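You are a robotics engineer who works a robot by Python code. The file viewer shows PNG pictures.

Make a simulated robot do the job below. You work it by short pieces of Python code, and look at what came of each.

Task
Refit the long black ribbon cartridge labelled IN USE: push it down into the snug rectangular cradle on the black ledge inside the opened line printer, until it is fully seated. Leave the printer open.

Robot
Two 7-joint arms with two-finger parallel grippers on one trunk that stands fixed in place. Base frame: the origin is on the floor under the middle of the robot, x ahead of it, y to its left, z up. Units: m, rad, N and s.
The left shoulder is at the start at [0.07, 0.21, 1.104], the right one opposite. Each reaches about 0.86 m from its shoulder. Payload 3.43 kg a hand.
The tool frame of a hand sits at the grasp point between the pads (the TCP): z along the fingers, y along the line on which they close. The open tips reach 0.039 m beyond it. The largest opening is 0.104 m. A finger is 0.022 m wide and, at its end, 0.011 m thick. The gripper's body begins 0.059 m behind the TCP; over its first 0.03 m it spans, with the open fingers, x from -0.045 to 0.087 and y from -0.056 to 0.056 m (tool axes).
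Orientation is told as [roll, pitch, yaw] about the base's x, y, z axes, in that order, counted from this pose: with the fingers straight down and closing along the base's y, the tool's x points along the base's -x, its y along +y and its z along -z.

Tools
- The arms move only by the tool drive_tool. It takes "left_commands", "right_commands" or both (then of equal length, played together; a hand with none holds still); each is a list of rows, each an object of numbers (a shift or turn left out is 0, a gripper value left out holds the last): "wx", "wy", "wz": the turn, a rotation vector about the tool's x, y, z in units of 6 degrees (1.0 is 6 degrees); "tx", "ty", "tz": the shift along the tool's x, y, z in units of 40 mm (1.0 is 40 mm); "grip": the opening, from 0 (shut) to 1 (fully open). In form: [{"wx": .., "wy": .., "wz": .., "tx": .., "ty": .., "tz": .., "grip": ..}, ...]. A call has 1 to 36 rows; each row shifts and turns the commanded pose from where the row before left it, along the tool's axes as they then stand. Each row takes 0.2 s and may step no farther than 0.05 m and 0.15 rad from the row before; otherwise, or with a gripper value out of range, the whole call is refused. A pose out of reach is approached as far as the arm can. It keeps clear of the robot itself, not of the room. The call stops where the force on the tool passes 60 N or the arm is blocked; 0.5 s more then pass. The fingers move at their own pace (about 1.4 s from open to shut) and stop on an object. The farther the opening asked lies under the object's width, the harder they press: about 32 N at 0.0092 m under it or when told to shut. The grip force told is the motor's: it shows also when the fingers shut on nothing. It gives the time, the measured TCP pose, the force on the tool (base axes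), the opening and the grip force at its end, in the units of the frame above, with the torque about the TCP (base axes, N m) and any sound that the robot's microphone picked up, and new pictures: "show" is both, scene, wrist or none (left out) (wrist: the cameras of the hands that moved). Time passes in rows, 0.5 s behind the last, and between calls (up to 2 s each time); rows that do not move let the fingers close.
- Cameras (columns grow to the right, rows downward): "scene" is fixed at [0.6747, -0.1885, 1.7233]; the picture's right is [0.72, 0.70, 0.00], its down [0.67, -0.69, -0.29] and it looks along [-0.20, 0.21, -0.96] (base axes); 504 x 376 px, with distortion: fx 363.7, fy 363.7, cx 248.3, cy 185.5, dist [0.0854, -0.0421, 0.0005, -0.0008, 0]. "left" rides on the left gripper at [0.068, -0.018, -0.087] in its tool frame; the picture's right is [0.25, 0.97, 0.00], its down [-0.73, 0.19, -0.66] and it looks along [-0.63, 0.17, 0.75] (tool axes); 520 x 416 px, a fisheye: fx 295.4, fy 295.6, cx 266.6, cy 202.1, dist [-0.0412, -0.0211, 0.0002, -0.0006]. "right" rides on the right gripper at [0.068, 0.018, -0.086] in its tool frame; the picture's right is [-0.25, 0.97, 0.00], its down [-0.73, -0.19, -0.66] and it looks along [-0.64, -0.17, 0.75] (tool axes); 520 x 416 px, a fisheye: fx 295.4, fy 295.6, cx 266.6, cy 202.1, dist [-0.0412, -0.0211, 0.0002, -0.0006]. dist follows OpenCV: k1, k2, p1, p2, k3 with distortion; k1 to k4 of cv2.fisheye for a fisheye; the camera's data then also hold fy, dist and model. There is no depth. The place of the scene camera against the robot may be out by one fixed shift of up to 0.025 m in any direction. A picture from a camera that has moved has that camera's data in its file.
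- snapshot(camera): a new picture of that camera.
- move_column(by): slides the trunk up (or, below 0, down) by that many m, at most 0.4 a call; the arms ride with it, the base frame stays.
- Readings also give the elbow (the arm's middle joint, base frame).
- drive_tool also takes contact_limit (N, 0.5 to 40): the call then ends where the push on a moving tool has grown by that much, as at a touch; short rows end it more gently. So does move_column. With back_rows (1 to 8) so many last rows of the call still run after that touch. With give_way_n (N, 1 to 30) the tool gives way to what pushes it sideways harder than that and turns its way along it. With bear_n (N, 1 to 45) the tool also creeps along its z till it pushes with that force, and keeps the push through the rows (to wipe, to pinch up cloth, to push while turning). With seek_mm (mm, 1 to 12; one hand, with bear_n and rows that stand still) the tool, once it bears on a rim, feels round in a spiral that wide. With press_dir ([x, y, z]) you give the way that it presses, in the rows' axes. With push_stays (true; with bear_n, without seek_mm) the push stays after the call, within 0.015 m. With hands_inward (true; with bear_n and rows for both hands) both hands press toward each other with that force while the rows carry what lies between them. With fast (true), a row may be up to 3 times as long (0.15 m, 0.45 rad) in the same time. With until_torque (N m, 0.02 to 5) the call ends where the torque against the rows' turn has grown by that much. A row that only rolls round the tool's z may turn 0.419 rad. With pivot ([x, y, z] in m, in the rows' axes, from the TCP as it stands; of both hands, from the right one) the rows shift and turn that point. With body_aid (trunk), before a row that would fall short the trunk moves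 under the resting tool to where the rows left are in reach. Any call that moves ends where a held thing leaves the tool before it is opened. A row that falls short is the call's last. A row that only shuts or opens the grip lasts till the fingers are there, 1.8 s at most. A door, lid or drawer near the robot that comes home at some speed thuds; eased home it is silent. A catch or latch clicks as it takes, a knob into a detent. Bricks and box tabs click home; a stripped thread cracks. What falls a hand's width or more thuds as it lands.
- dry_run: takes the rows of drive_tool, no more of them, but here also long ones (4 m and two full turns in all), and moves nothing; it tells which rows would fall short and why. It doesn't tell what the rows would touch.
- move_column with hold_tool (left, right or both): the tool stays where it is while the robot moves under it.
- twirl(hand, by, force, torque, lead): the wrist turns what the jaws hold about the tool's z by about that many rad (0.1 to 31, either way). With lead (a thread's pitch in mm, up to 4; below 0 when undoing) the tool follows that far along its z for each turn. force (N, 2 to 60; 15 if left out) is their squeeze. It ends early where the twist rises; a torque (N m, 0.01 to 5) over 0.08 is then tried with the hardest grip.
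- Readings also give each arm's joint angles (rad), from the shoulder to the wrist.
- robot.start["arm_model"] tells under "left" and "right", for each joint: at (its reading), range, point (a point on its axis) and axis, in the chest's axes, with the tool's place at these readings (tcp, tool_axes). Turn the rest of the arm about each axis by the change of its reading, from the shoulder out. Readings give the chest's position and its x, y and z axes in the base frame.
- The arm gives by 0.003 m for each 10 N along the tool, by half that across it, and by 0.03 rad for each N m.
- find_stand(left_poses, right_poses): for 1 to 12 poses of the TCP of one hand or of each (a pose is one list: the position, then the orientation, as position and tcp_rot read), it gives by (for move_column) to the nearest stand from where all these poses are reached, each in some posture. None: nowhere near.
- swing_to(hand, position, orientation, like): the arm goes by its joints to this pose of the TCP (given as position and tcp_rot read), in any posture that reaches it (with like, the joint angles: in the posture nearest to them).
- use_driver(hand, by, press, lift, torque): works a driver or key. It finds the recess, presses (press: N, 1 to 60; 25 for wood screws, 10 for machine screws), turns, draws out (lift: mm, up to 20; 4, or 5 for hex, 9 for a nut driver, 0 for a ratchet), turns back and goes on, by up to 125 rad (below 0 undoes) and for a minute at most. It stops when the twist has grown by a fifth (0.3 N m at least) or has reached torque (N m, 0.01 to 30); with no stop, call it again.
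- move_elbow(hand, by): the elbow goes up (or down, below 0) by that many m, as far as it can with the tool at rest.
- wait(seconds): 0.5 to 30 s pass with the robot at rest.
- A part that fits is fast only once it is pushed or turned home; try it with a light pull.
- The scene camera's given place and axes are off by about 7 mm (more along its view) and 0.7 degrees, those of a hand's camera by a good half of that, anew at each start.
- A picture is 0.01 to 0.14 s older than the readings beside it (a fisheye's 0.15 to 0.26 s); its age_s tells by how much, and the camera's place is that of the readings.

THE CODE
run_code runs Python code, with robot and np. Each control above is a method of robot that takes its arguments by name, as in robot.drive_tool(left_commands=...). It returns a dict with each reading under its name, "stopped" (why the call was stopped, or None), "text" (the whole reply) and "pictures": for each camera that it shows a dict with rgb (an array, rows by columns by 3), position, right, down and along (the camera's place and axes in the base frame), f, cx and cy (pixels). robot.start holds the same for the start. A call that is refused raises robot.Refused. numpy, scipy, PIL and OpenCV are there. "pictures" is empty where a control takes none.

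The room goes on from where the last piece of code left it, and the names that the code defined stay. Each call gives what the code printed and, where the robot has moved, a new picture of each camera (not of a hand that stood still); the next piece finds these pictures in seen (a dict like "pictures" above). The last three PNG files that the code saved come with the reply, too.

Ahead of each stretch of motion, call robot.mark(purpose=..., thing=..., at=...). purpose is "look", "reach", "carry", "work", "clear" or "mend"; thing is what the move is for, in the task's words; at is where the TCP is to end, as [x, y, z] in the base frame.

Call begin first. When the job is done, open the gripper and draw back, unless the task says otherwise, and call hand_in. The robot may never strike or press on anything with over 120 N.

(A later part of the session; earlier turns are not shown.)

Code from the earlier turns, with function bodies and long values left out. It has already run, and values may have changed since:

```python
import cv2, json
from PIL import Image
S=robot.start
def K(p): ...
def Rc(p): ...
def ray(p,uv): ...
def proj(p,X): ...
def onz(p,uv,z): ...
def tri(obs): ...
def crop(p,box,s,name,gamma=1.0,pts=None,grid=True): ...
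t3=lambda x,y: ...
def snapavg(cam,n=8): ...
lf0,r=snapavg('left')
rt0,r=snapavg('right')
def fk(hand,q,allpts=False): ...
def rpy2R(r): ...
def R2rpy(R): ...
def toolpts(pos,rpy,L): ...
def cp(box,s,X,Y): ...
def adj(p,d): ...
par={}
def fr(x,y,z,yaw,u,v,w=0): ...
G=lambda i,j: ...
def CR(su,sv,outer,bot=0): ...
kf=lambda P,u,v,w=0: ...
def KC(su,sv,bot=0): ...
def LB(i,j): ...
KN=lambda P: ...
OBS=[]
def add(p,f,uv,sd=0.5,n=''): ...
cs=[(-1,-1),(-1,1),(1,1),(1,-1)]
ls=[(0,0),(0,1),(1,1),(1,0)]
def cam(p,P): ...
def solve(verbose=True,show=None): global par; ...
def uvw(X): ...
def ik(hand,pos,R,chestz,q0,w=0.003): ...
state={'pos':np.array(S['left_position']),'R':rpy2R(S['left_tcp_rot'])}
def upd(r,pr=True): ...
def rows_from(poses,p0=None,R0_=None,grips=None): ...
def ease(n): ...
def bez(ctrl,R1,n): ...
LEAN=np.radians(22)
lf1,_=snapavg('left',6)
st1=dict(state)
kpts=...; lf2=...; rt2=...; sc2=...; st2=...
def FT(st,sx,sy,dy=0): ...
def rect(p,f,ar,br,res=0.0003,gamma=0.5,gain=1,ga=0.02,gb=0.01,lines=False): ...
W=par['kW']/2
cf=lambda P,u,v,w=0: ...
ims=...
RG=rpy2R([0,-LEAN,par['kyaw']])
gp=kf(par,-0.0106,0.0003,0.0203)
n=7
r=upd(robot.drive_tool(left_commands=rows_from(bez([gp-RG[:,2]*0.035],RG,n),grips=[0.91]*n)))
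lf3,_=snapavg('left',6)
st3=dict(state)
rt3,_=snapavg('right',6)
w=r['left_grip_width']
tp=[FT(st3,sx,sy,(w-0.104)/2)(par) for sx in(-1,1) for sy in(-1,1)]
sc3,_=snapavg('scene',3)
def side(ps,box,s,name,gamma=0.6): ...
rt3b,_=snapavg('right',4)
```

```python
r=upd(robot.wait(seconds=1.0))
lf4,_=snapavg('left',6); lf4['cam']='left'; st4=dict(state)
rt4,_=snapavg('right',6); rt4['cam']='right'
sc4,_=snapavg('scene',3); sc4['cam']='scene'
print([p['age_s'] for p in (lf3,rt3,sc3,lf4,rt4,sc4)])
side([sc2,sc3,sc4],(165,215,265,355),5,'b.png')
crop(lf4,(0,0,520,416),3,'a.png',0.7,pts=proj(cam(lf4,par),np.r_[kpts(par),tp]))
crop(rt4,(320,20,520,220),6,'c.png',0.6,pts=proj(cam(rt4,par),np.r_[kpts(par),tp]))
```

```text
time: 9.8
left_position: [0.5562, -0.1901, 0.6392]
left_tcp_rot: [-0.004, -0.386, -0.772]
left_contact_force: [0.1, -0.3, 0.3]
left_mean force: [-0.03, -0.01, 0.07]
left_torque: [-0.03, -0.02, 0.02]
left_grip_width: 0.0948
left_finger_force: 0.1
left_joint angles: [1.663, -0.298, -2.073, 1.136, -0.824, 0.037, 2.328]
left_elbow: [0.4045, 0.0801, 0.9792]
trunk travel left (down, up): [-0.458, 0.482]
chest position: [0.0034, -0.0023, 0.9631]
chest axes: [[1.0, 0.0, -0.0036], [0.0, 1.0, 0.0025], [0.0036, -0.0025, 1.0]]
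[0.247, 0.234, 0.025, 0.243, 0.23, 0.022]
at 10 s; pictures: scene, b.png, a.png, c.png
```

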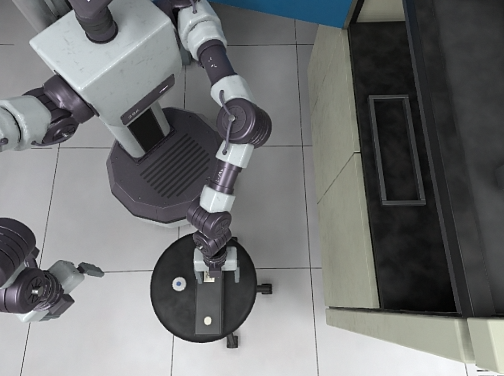

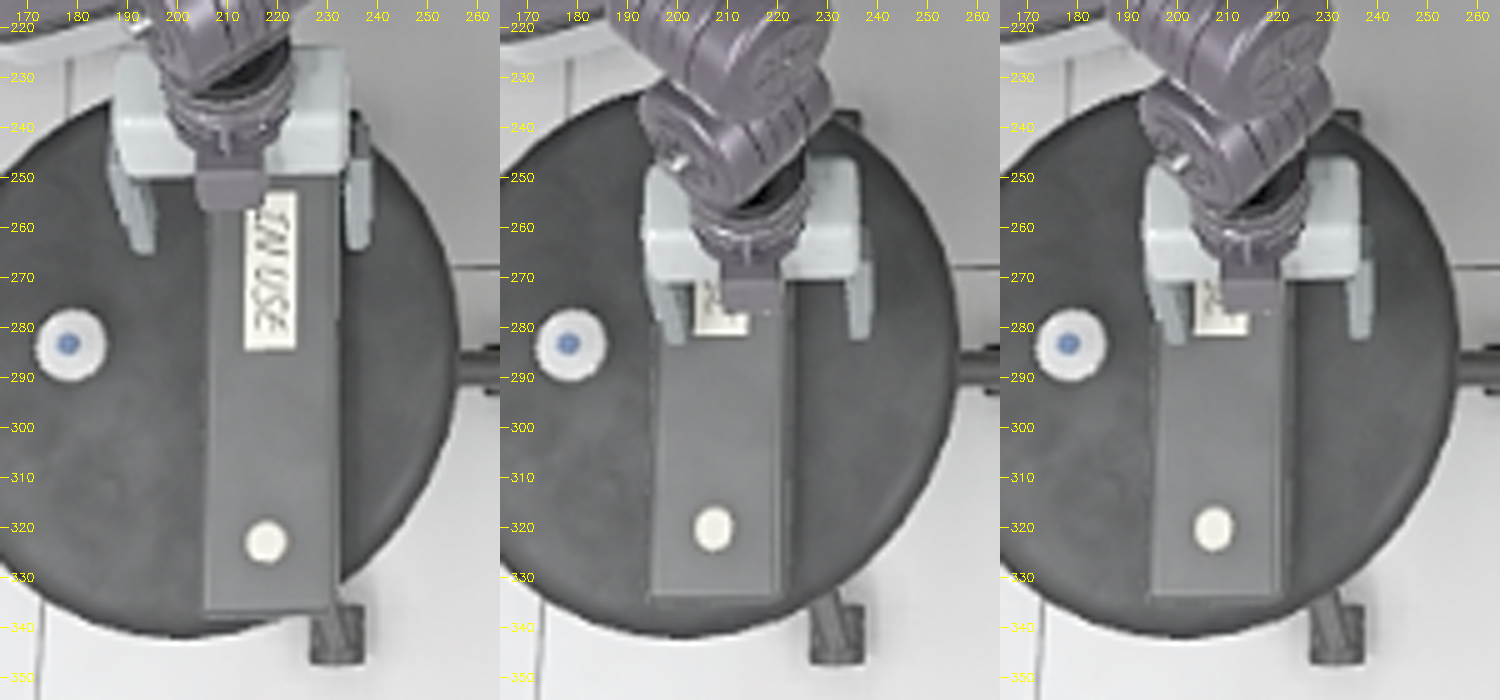

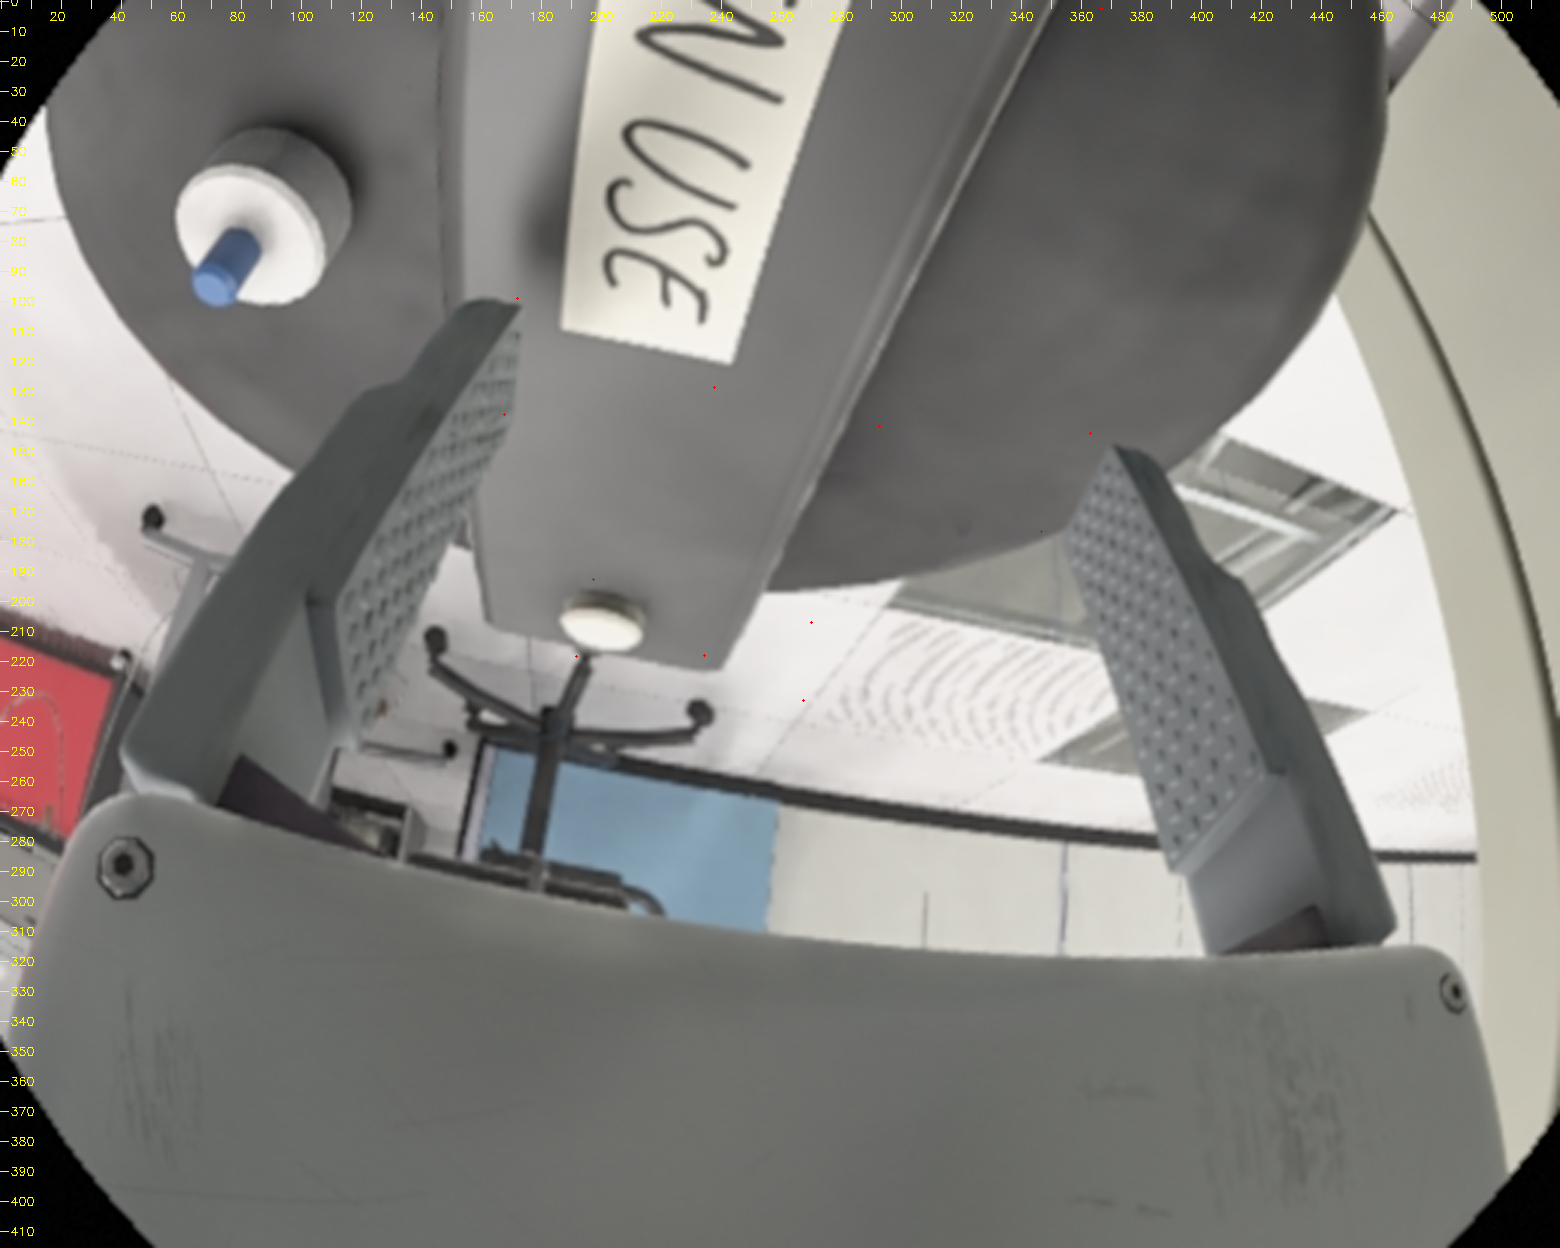

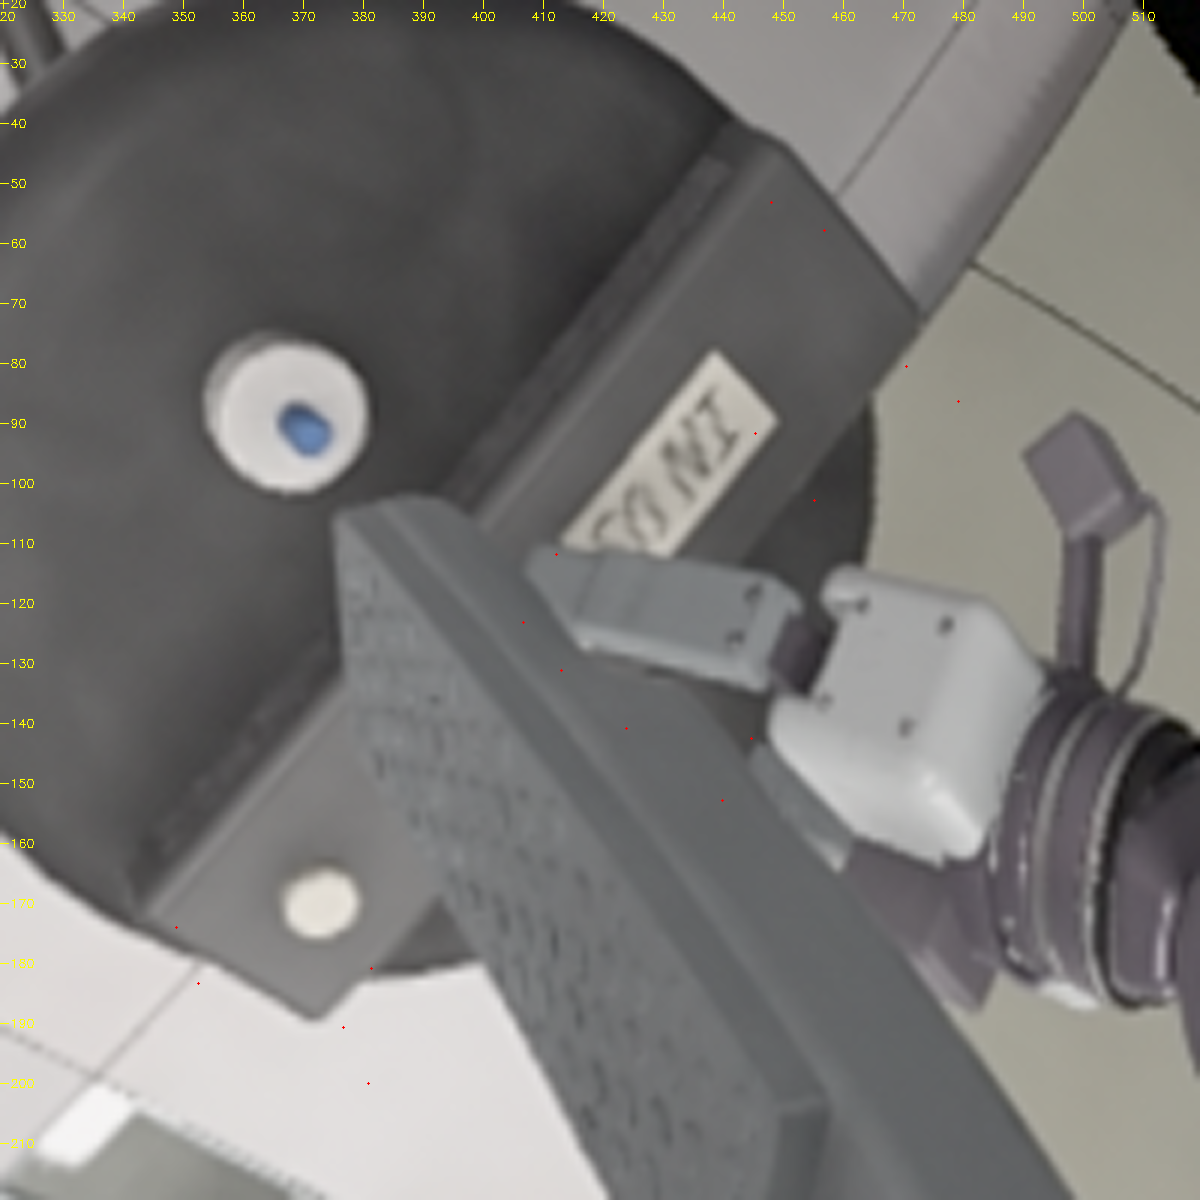

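```python
par.update(mx=0.547,my=-0.221,myaw=par['kyaw'])
mf=lambda P,u,v,w=0: fr(P['mx'],P['my'],P['kz'],P['myaw'],u,v,w)
def MC(su,sv,bot=0): return lambda P:mf(P,su*P['kL']/2,sv*P['kW']/2,-bot*P['kH'])
def MB(i,j): return lambda P:mf(P,P[f'l{i}'],P[f'lw{j}'])
MN=lambda P:mf(P,P['nu'],P['nv'],P['nh'])
add(lf4,MB(1,0),t3(560,329),0.5,'m'); add(lf4,MB(1,1),t3(733,365),0.5,'m'); add(lf4,MN,t3(602,626),0.5,'mn')
b=(320,20)
add(rt4,MB(0,0),cp(b,6,715,349),0.4,'mr'); add(rt4,MB(0,1),cp(b,6,780,420),0.4,'mr'); add(rt4,MN,cp(b,6,322,905),0.4,'mrn')
add(rt4,MC(-1,-1),cp(b,6,781,141),0.8,'mrk'); add(rt4,MC(-1,1),cp(b,6,927,318),0.8,'mrk'); add(rt4,MC(1,1),cp(b,6,314,1025),0.8,'mrk'); add(rt4,MC(1,-1),cp(b,6,138,918),0.8,'mrk')
add(sc4,MN,cp((165,215),5,214,528),0.4,'msn'); add(sc4,MB(1,0),cp((165,215),5,195,335),0.5,'ms'); add(sc4,MB(1,1),cp((165,215),5,248,335),0.5,'ms')
OBS[:]=[o for o in OBS if o[4]!='tipR']
solve()
def tipfit(p,st,uv,sx):
    c=cam(p,par); o=st['R'].T@(c['position']-st['pos']); d=st['R'].T@ray(c,uv); t=(sx*par['fx']-o[0])/d[0]; return o+t*d
for sx,uv in ((1,(498,297)),(-1,(488,413)),(1,(1130,444)),(-1,(1080,541))): print('open',tipfit(lf2,st2,t3(*uv),sx))
for sx,uv in ((1,(523,304)),(1,(1113,443)),(-1,(1063,536))): print('now',tipfit(lf4,st4,t3(*uv),sx))
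def inm(X):
    X=np.array(X)-[par['mx'],par['my'],par['kz']]; c,s=np.cos(par['myaw']),np.sin(par['myaw']); return np.array([c*X[0]+s*X[1],-s*X[0]+c*X[1],X[2]])
print(inm(state['pos']))
side([lf2,lf4],(125,85,195,155),10,'a.png'); side([lf2,lf4],(340,135,410,205),10,'b.png')
```

```text
rms 0.8591853999789942
scene0=0.0020±0.0027; scene1=-0.0048±0.0030; scene2=0.0115±0.0014; scene3=0.0060±0.0027; scene4=0.0002±0.0024; scene5=-0.0041±0.0015; left0=-0.0012±0.0003; left1=0.0026±0.0006; left2=0.0018±0.0008; left3=0.0017±0.0015; left4=0.0019±0.0014; left5=-0.0001±0.0008; right0=-0.0039±0.0016; right1=0.0023±0.0012; right2=0.0071±0.0014; right3=0.0114±0.0023; right4=0.0132±0.0023; right5=-0.0000±0.0017; gx=0.7730±0.0021; gy=0.1225±0.0019; gyaw=-44.7984±0.0966; gp=0.6089±0.0011; cx=0.6784±0.0010; cy=0.4040±0.0008; cz=0.7589±0.0016; cyaw=-44.8481±0.1019; cL=0.3074±0.0013; cW=0.0882±0.0007; ct=0.0132±0.0004; cd=0.0164±0.0009; kx=0.5725±0.0007; ky=-0.2057±0.0007; kz=0.5887±0.0009; kyaw=-44.7066±0.1344; kL=0.2933±0.0010; kW=0.0748±0.0007; kH=0.0284±0.0036; l0=-0.0856±0.0005; l1=0.0066±0.0005; lw0=-0.0147±0.0005; lw1=0.0168±0.0005; nu=0.1112±0.0006; nv=0.0008±0.0005; nh=0.0065±0.0006; fx=0.0107±0.0003; fy=0.0527±0.0003; fz=0.0391±0.0007; mx=0.5464±0.0007; my=-0.2207±0.0007; myaw=-45.1363±0.2160
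scene G0,-2 [ 40.6667 273.    ] [-1.1093 -0.3242]
right G1,0 [331.3333 179.6667] [-1.0949  0.8437]
scene k [205.5625 336.5625] [-1.0393  0.2055]
right k [360.8125 158.9375] [ 1.2196 -0.387 ]
left k2 [210.5714 163.5714] [-0.1557  1.5949]
left k2 [270.1429 176.1429] [-0.6907  1.1548]
left l1 [291.5556  22.3333] [-0.9029 -0.4793]
left k1 [230.3333  90.3333] [-0.7996 -0.661 ]
left k1 [278.7778 101.1111] [-1.5294 -0.682 ]
left G2,0 [295.6667 190.    ] [-0.1826  1.0857]
left G2,-1 [180.6667 166.6667] [0.2715 1.0664]
right mrk [371.9167 190.4167] [0.9886 0.4721]
open [ 0.0107 -0.0526  0.0383]
open [-0.0107 -0.0527  0.0391]
open [0.0107 0.0532 0.0397]
open [-0.0107  0.0532  0.0395]
now [ 0.0107 -0.0469  0.0384]
now [0.0107 0.0524 0.0386]
now [-0.0107  0.0526  0.0398]
[-0.0148  0.0285  0.0505]
at 10 s; pictures: a.png, t.png, b.png
```

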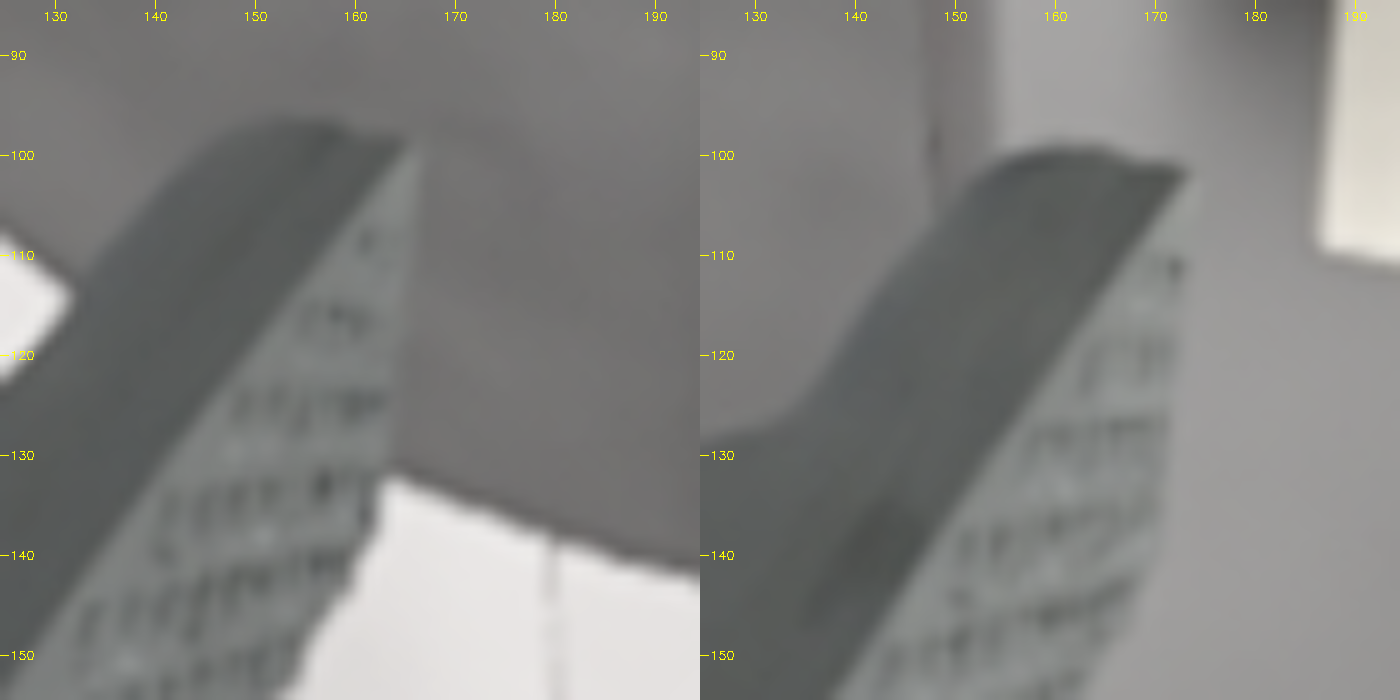

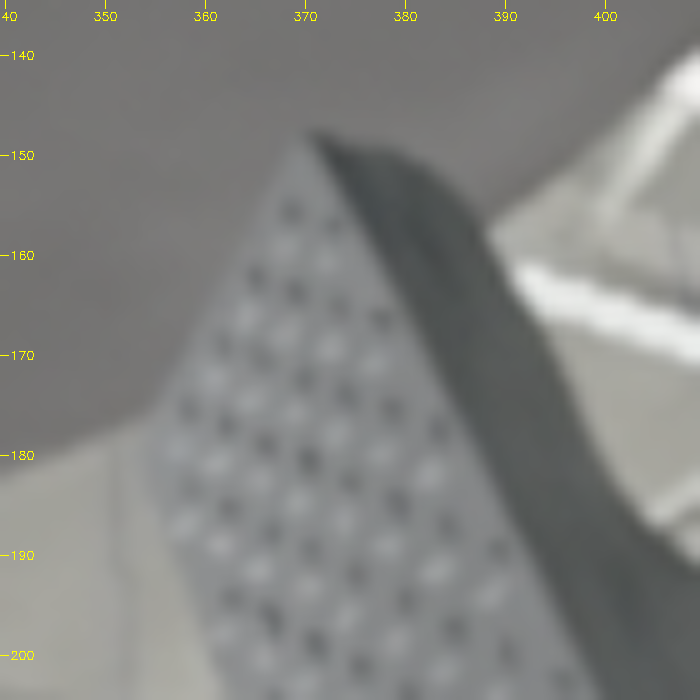

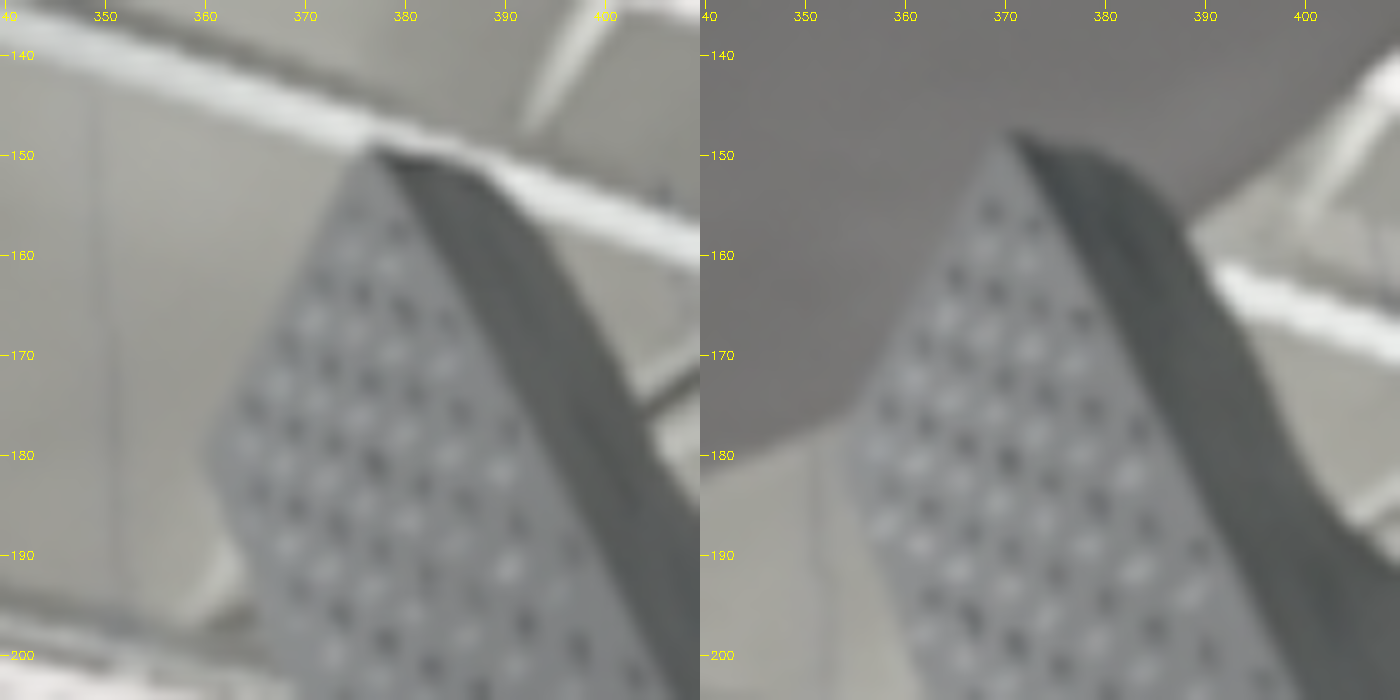

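```python
st0=dict(pos=np.array(S['left_position']),R=rpy2R(S['left_tcp_rot']))
for p,st in ((lf0,st0),(lf1,st1),(lf2,st2),(lf3,st3),(lf4,st4)):
    print(st['R'].T@(p['position']-st['pos']),st['R'].T@p['along'],st['R'].T@p['right'])
for p,st,L in ((lf2,st2,[(166,98.7),(376.3,147.7)]),(lf4,st4,[(173.5,101.4),(370.1,147.2)])):
    print([tipfit(p,st,uv,1) for uv in L])
print(proj(cam(lf2,par),[FT(st2,1,s)(par) for s in(-1,1)]),proj(cam(lf4,par),[FT(st4,1,s,-0.0046)(par) for s in(-1,1)]))
```

```text
[ 0.0685 -0.0188 -0.0866] [-0.6333  0.1673  0.7555] [ 0.2545  0.9671 -0.0008]
[ 0.0682 -0.0176 -0.0864] [-0.6338  0.1663  0.7554] [ 0.2533  0.9674 -0.0005]
[ 0.0686 -0.0195 -0.0849] [-0.634   0.1682  0.7548] [ 0.2544  0.9671 -0.0018]
[ 0.0699 -0.0175 -0.0863] [-0.6353  0.1679  0.7537] [ 0.2539  0.9673 -0.0014]
[ 0.0699 -0.0175 -0.0864] [-0.6348  0.1677  0.7542] [ 0.2526  0.9676 -0.0026]
[array([ 0.0107, -0.0525,  0.0383]), array([0.0107, 0.0532, 0.0396])]
[array([ 0.0107, -0.047 ,  0.0379]), array([0.0107, 0.052 , 0.0386])]
[[166.1301  98.0269]
 [375.8379 147.9753]] [[172.06   100.095 ]
 [363.3026 144.6572]]
at 10 s; pictures: none, as the robot has not moved
```

```python
def shiftof(a,b,box):
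    A=np.array(a['rgb'],np.float32).mean(2); B=np.array(b['rgb'],np.float32).mean(2)
    hp=lambda I:I-cv2.GaussianBlur(I,(0,0),3)
    s=8; T=cv2.resize(hp(A)[box[1]:box[3],box[0]:box[2]],None,fx=s,fy=s,interpolation=cv2.INTER_CUBIC)
    m=14; I=cv2.resize(hp(B)[box[1]-m:box[3]+m,box[0]-m:box[2]+m],None,fx=s,fy=s,interpolation=cv2.INTER_CUBIC)
    M=cv2.matchTemplate(I,T,cv2.TM_CCOEFF_NORMED); _,v,_,l=cv2.minMaxLoc(M); return np.array(l)/s-m,v
print(shiftof(lf2,lf4,(368,155,388,180)),shiftof(lf2,lf4,(146,102,162,122)))
for uv in [(166,98.7),(173.5,101.4),(376.3,147.7),(370.1,147.2)]: print(tipfit(lf2,st2,uv,1))
for uv in [t3(298,583),t3(331,608),t3(1290,762),t3(1265,772)]: print('pad root',tipfit(lf2,st2,uv,1))
```

```text
(array([-6.625, -0.25 ]), 0.8688040375709534) (array([ 2.375, 12.375]), 0.9054384827613831)
[ 0.0107 -0.0525  0.0383]
[ 0.0107 -0.0483  0.0366]
[0.0107 0.0532 0.0396]
[0.0107 0.0487 0.0378]
pad root [ 0.0107 -0.0526 -0.0304]
pad root [ 0.0107 -0.0481 -0.0326]
pad root [ 0.0107  0.0531 -0.0301]
pad root [ 0.0107  0.0479 -0.0322]
at 10 s; pictures: none, as the robot has not moved
```

```python
cA,cB,cC,cD=cam(lf2,par),cam(lf4,par),cam(rt4,par),cam(sc4,par)
X,e=tri([(cA,t3(412,178)),(cB,t3(214,286)),(cC,cp((320,20),6,311,436)),(cD,cp((165,215),5,67,343))]); print('nozzle top',inm(X),e)
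X,e=tri([(cA,t3(433,151)),(cB,t3(251,239)),(cC,cp((320,20),6,293,417)),(cD,cp((165,215),5,69,344))]); print('body top',inm(X),e)
zb=X[2]-par['kz']
ims=[rect(p,lambda a,b:mf(par,a,b,zb),(-0.06,0.08),(-0.02,-0.13),res=0.0003,gain=1,gamma=0.7,lines=True) for p in (lf4,rt4,sc4)]
Image.fromarray(np.hstack(ims)).save('a.png')
ims=[rect(p,lambda a,b:mf(par,a,b,w),(-0.08,0.18),(0.06,-0.06),res=0.00025,gain=2,gamma=0.9,lines=True) for p,w in ((lf4,0),(lf4,-0.01))]
Image.fromarray(np.vstack(ims)).save('b.png')
```

```text
nozzle top [ 0.0087 -0.0904 -0.0005] [0.0003, 0.0002, 0.0001, 0.0002]
body top [ 0.0089 -0.0905 -0.0155] [0.0008, 0.0007, 0.0004, 0.0016]
at 10 s; pictures: a.png, b.png
```

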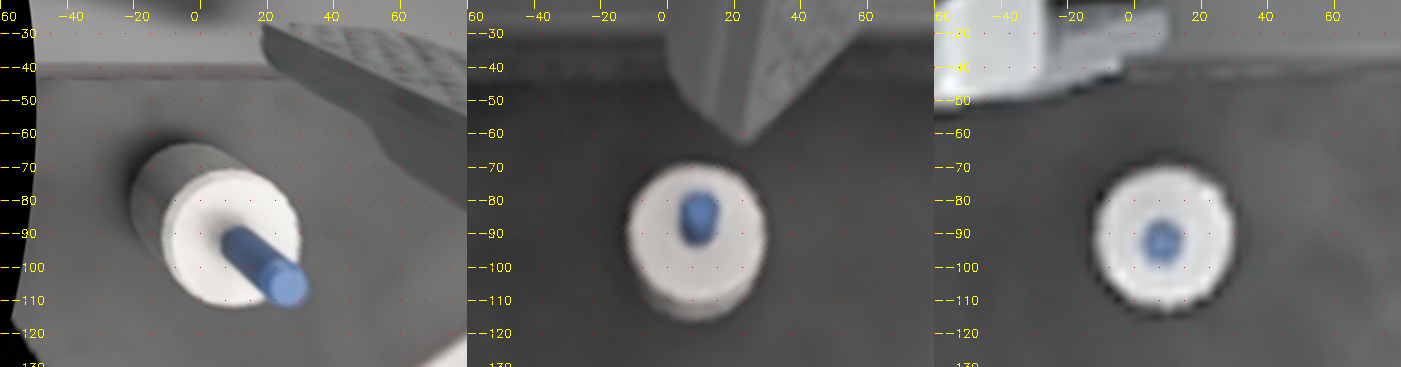

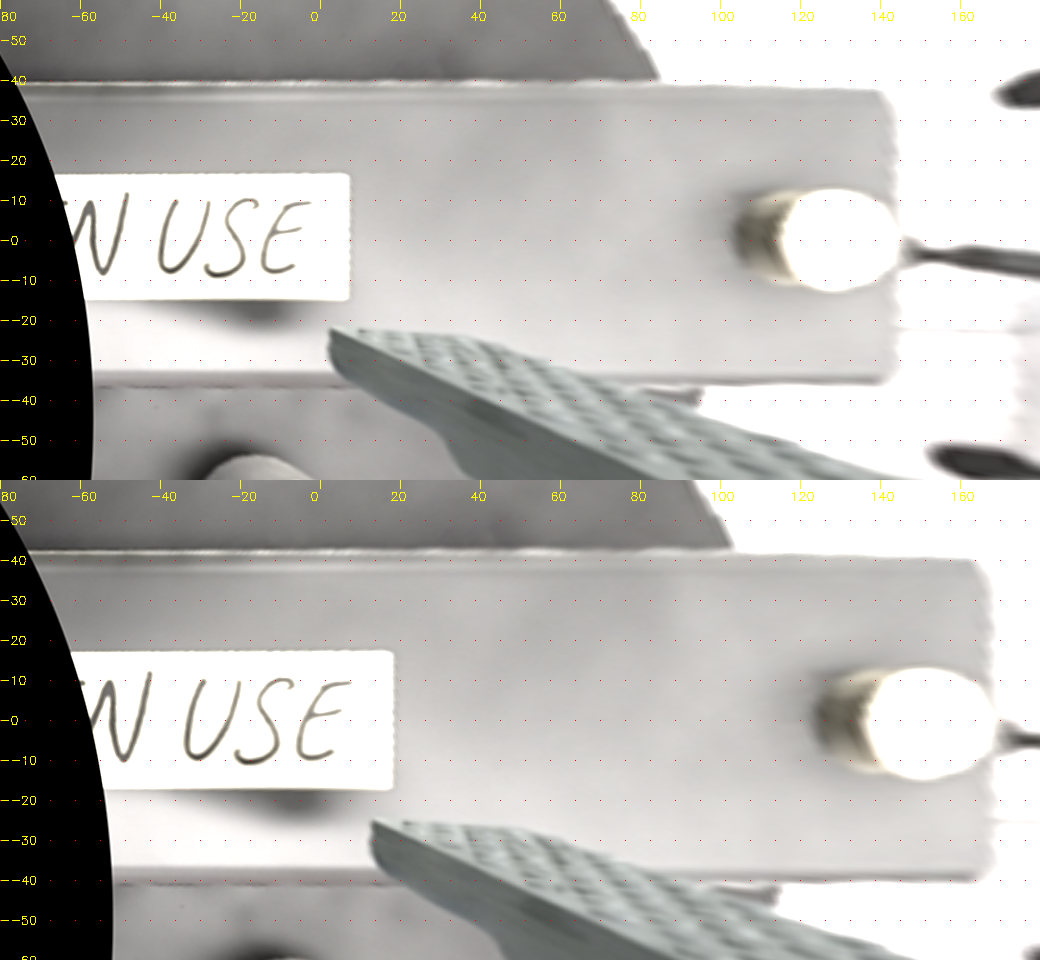

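```python
RG=rpy2R([0,-LEAN,par['myaw']])
gp=mf(par,-0.009,0.001,0.0158)
robot.mark(purpose='reach',thing='ribbon cartridge labelled IN USE',at=gp.tolist())
r=upd(robot.drive_tool(left_commands=rows_from(bez([mf(par,-0.0148,0.001,0.054),mf(par,-0.014,0.001,0.053),gp],RG,8)),contact_limit=8))
lf5,_=snapavg('left',6); lf5['cam']='left'; st5=dict(state)
rt5,_=snapavg('right',6); rt5['cam']='right'
def mpts(P): return np.array([MC(*c)(P) for c in cs]+[MC(*c,1)(P) for c in cs]+[MB(*c)(P) for c in ls]+[MN(P)])
print(inm(state['pos']))
crop(lf5,(0,0,520,416),3,'a.png',0.7,pts=proj(cam(lf5,par),mpts(par)))
crop(rt5,(320,20,520,220),6,'c.png',0.6,pts=proj(cam(rt5,par),mpts(par)))
```

```text
time: 12.8
left_position: [0.5407, -0.2123, 0.6035]
left_tcp_rot: [0.004, -0.381, -0.787]
left_contact_force: [0.0, -0.1, 0.0]
left_torque: [0.01, -0.05, -0.01]
left_grip_width: 0.0948
left_finger_force: 0.0
left_joint angles: [1.531, -0.358, -2.004, 1.012, -0.883, -0.049, 2.218]
left_elbow: [0.3923, 0.0594, 0.9375]
left joints allow a turn about the tool's z of: [5.411, -1.571]
trunk travel left (down, up): [-0.458, 0.482]
chest position: [0.0033, -0.0024, 0.9627]
chest axes: [[1.0, 0.0, -0.0035], [0.0, 1.0, 0.0026], [0.0035, -0.0026, 1.0]]
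[-0.01    0.0019  0.0148]
at 13 s; pictures: scene, left, a.png, c.png
```

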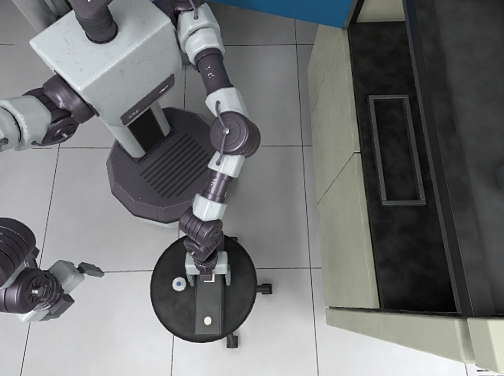

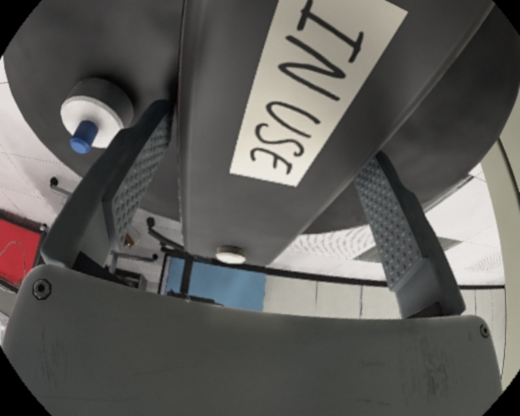

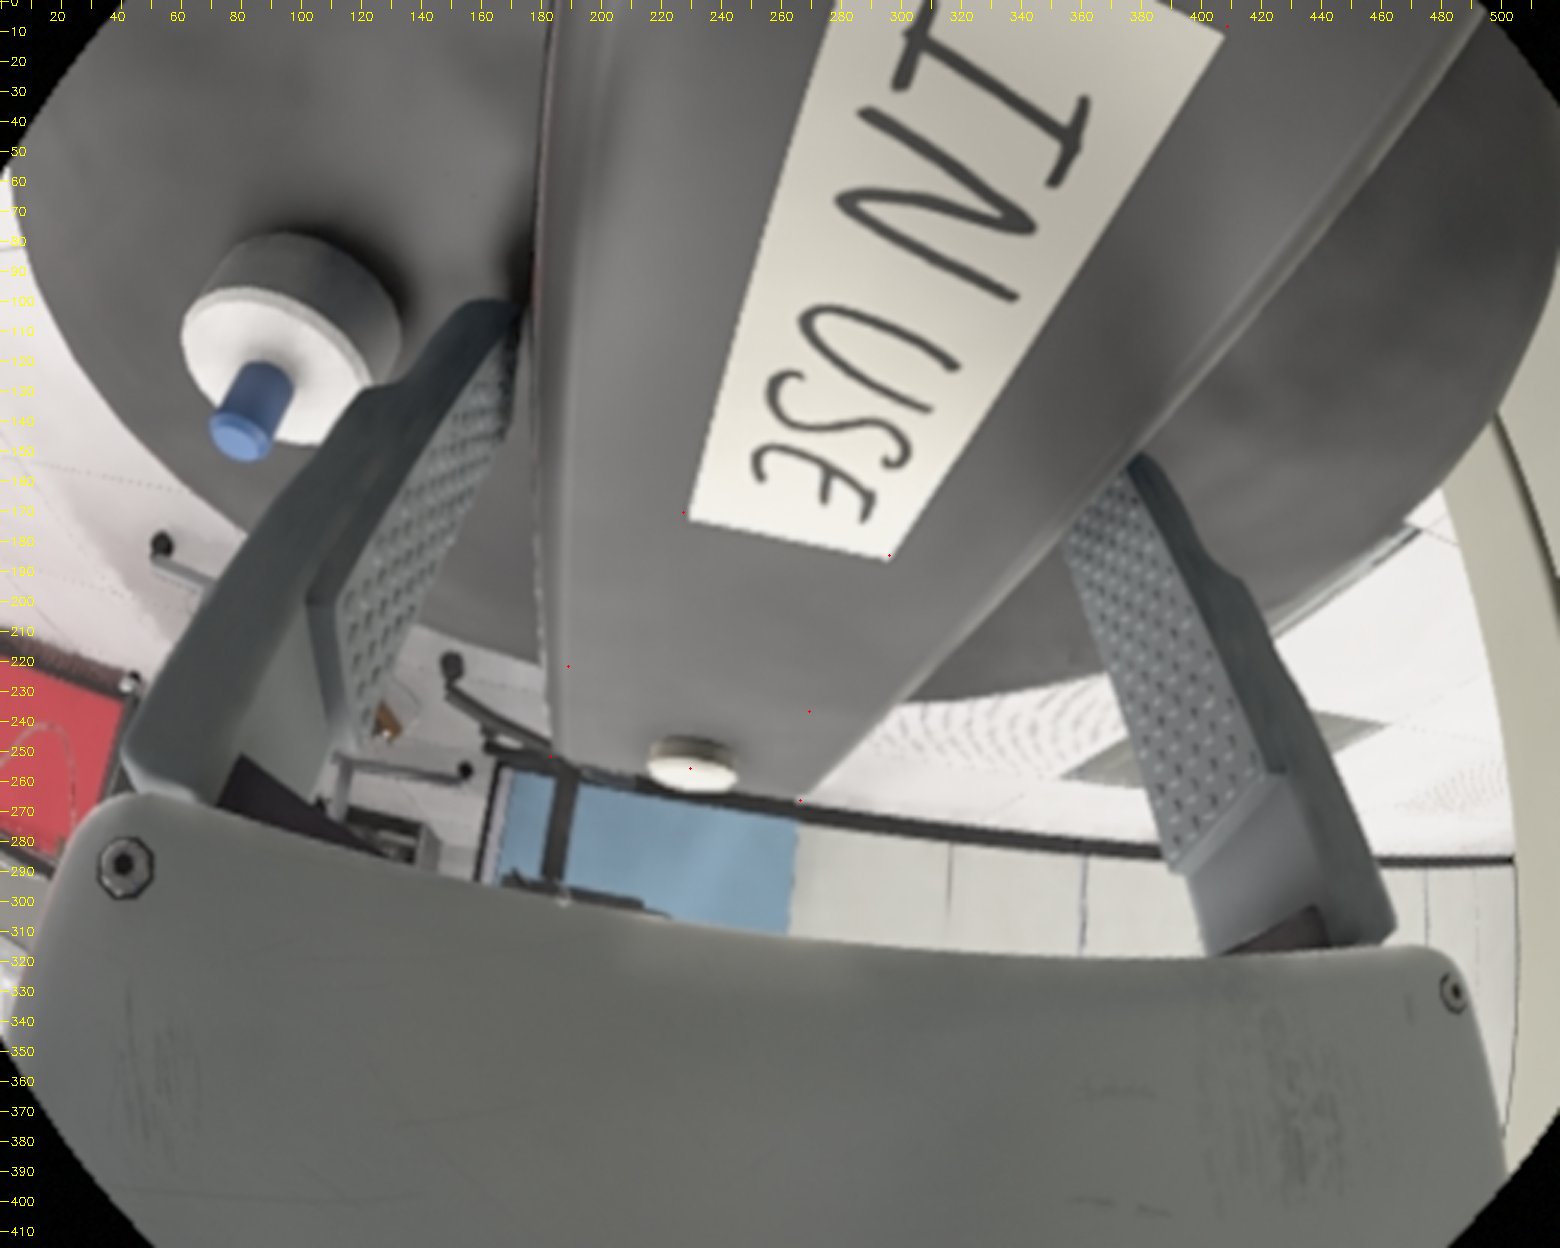

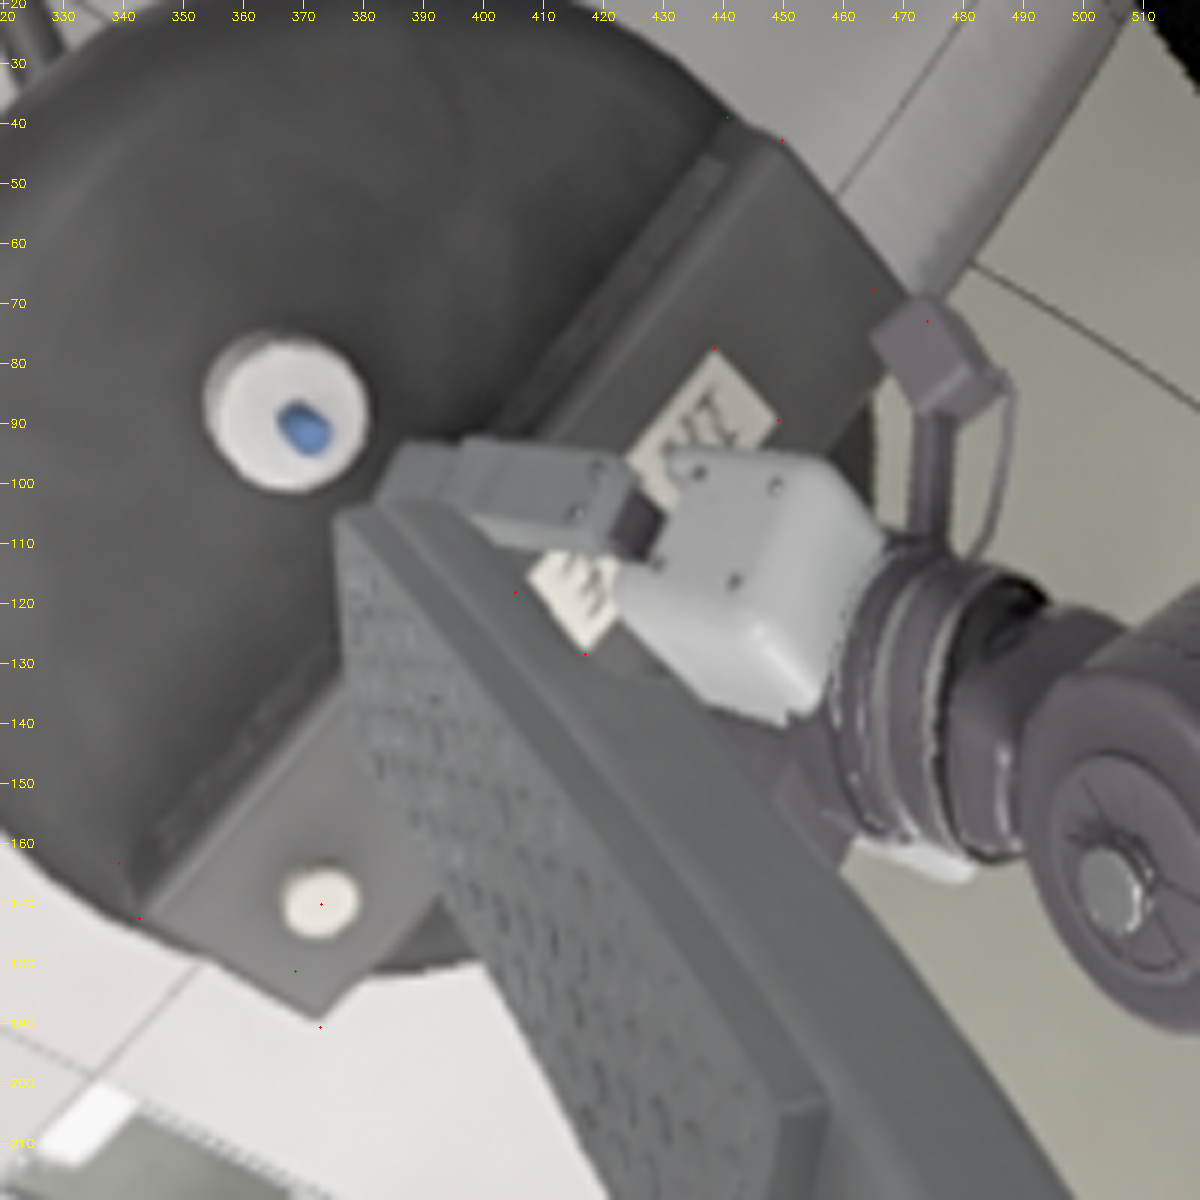

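```python
r=upd(robot.drive_tool(left_commands=[{'grip':0.0}]))
lf6,_=snapavg('left',6); lf6['cam']='left'; st6=dict(state)
print(inm(state['pos']))
crop(lf6,(0,0,520,416),3,'a.png',0.7,pts=proj(cam(lf6,par),mpts(par)))
```

```text
time: 13.9
left_position: [0.5405, -0.2121, 0.6033]
left_tcp_rot: [0.001, -0.38, -0.788]
left_contact_force: [0.3, -0.3, -0.3]
left_mean force: [0.19, 0.07, 0.31]
left_torque: [0.19, 0.09, 0.01]
left_grip_width: 0.0801
left_finger_force: 31.6
left_joint angles: [1.531, -0.358, -2.004, 1.011, -0.885, -0.047, 2.217]
left_elbow: [0.3923, 0.0594, 0.9375]
left joints allow a turn about the tool's z of: [5.411, -1.571]
trunk travel left (down, up): [-0.458, 0.482]
chest position: [0.0033, -0.0024, 0.9627]
chest axes: [[1.0, 0.0, -0.0035], [0.0, 1.0, 0.0026], [0.0035, -0.0026, 1.0]]
[-0.0103  0.0019  0.0146]
at 14 s; pictures: scene, left, a.png
```

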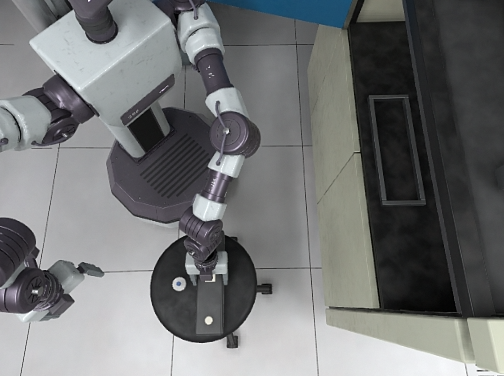

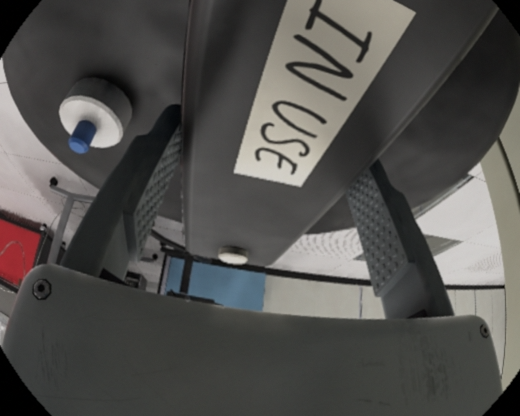

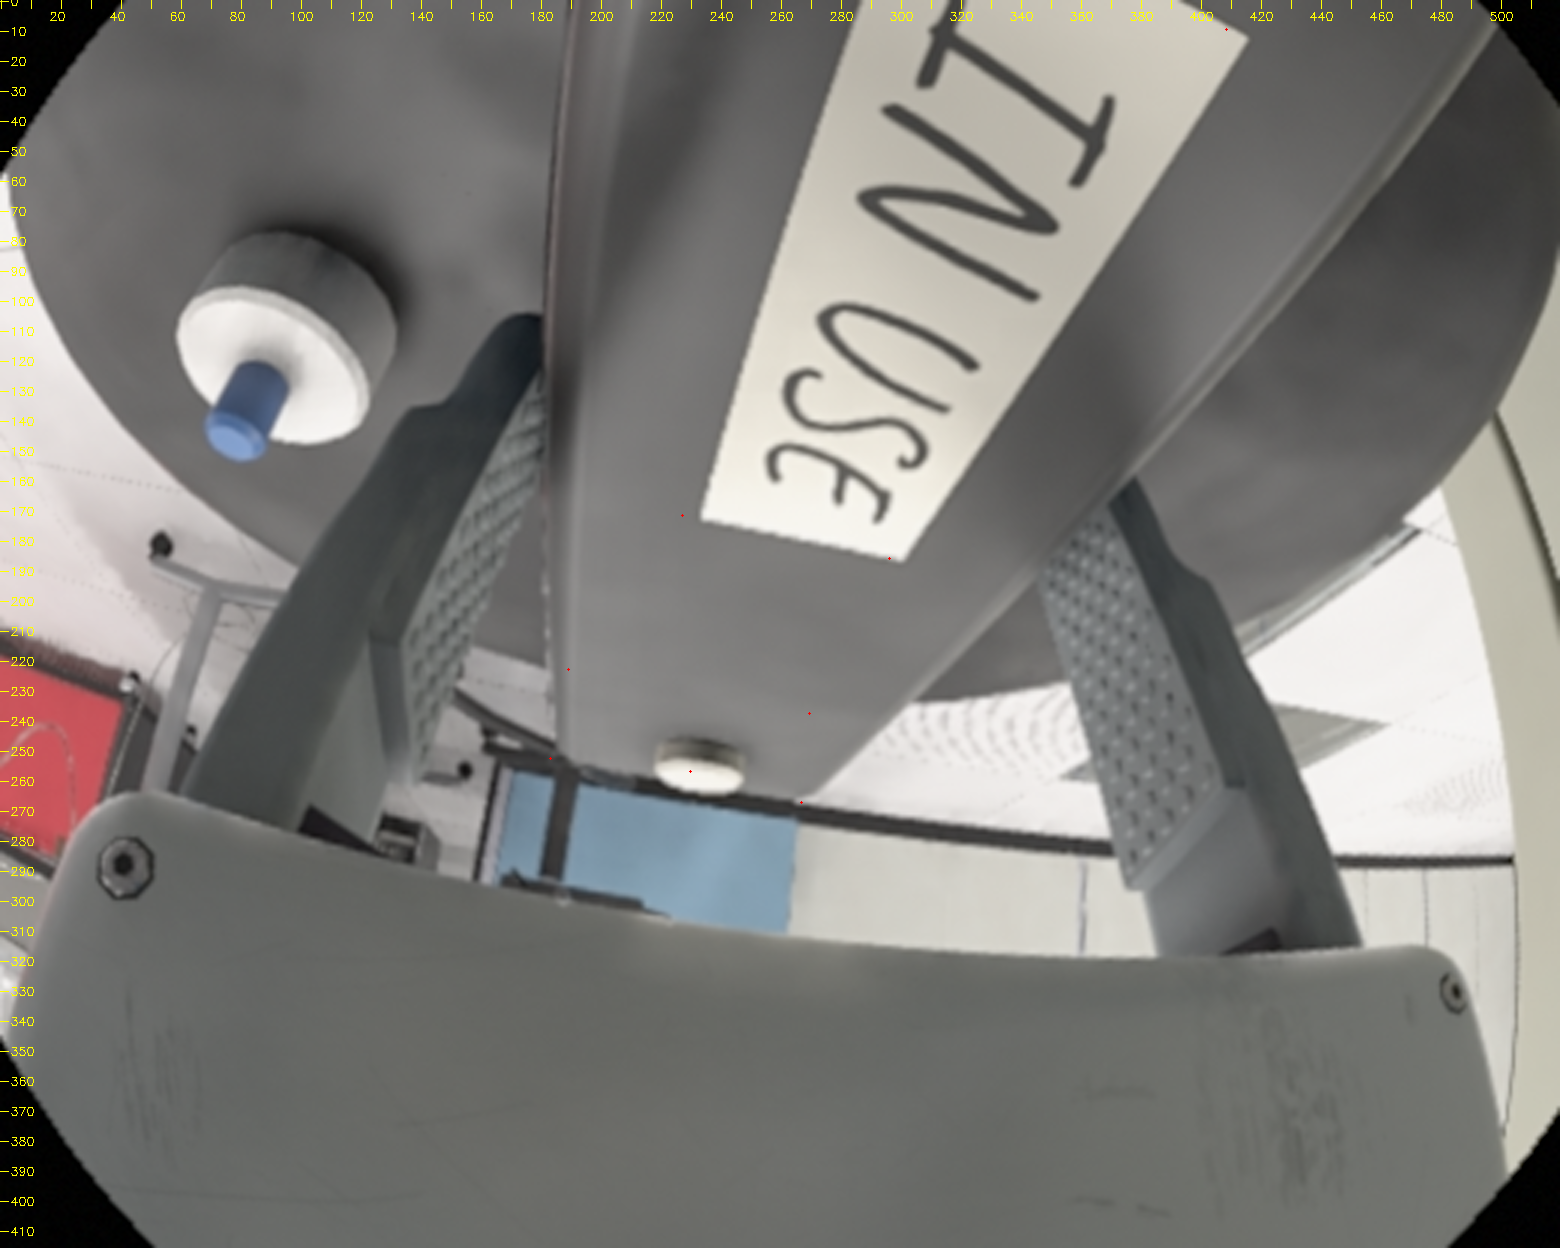

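```python
robot.mark(purpose='carry',thing='ribbon cartridge labelled IN USE',at=cf(par,-0.01,0,0.035).tolist())
r=upd(robot.drive_tool(left_commands=rows_from(bez([state['pos']+[0,0,0.04],state['pos']+[0,0.01,0.07]],state['R'],6))))
lf7,_=snapavg('left',6); lf7['cam']='left'; st7=dict(state)
rt7,_=snapavg('right',6); rt7['cam']='right'
sc7,_=snapavg('scene',3); sc7['cam']='scene'
crop(lf7,(0,0,520,416),3,'a.png',0.7,pts=[t3(699,519),t3(904,562),t3(1249,37),t3(700,775)])
crop(rt7,(330,40,520,240),6,'c.png',0.6)
```

```text
time: 15.4
left_position: [0.5402, -0.2028, 0.6735]
left_tcp_rot: [0.0, -0.384, -0.787]
left_contact_force: [0.6, 0.7, -2.9]
left_torque: [0.02, 0.06, 0.02]
left_grip_width: 0.0801
left_finger_force: 31.2
left_joint angles: [1.662, -0.286, -1.878, 1.161, -0.998, -0.038, 2.272]
left_elbow: [0.4039, 0.0831, 0.985]
left joints allow a turn about the tool's z of: [5.585, -1.222]
trunk travel left (down, up): [-0.458, 0.482]
chest position: [0.0036, -0.0023, 0.9626]
chest axes: [[1.0, 0.0, -0.0038], [0.0, 1.0, 0.0025], [0.0038, -0.0025, 1.0]]
at 15 s; pictures: scene, left, a.png, c.png
```

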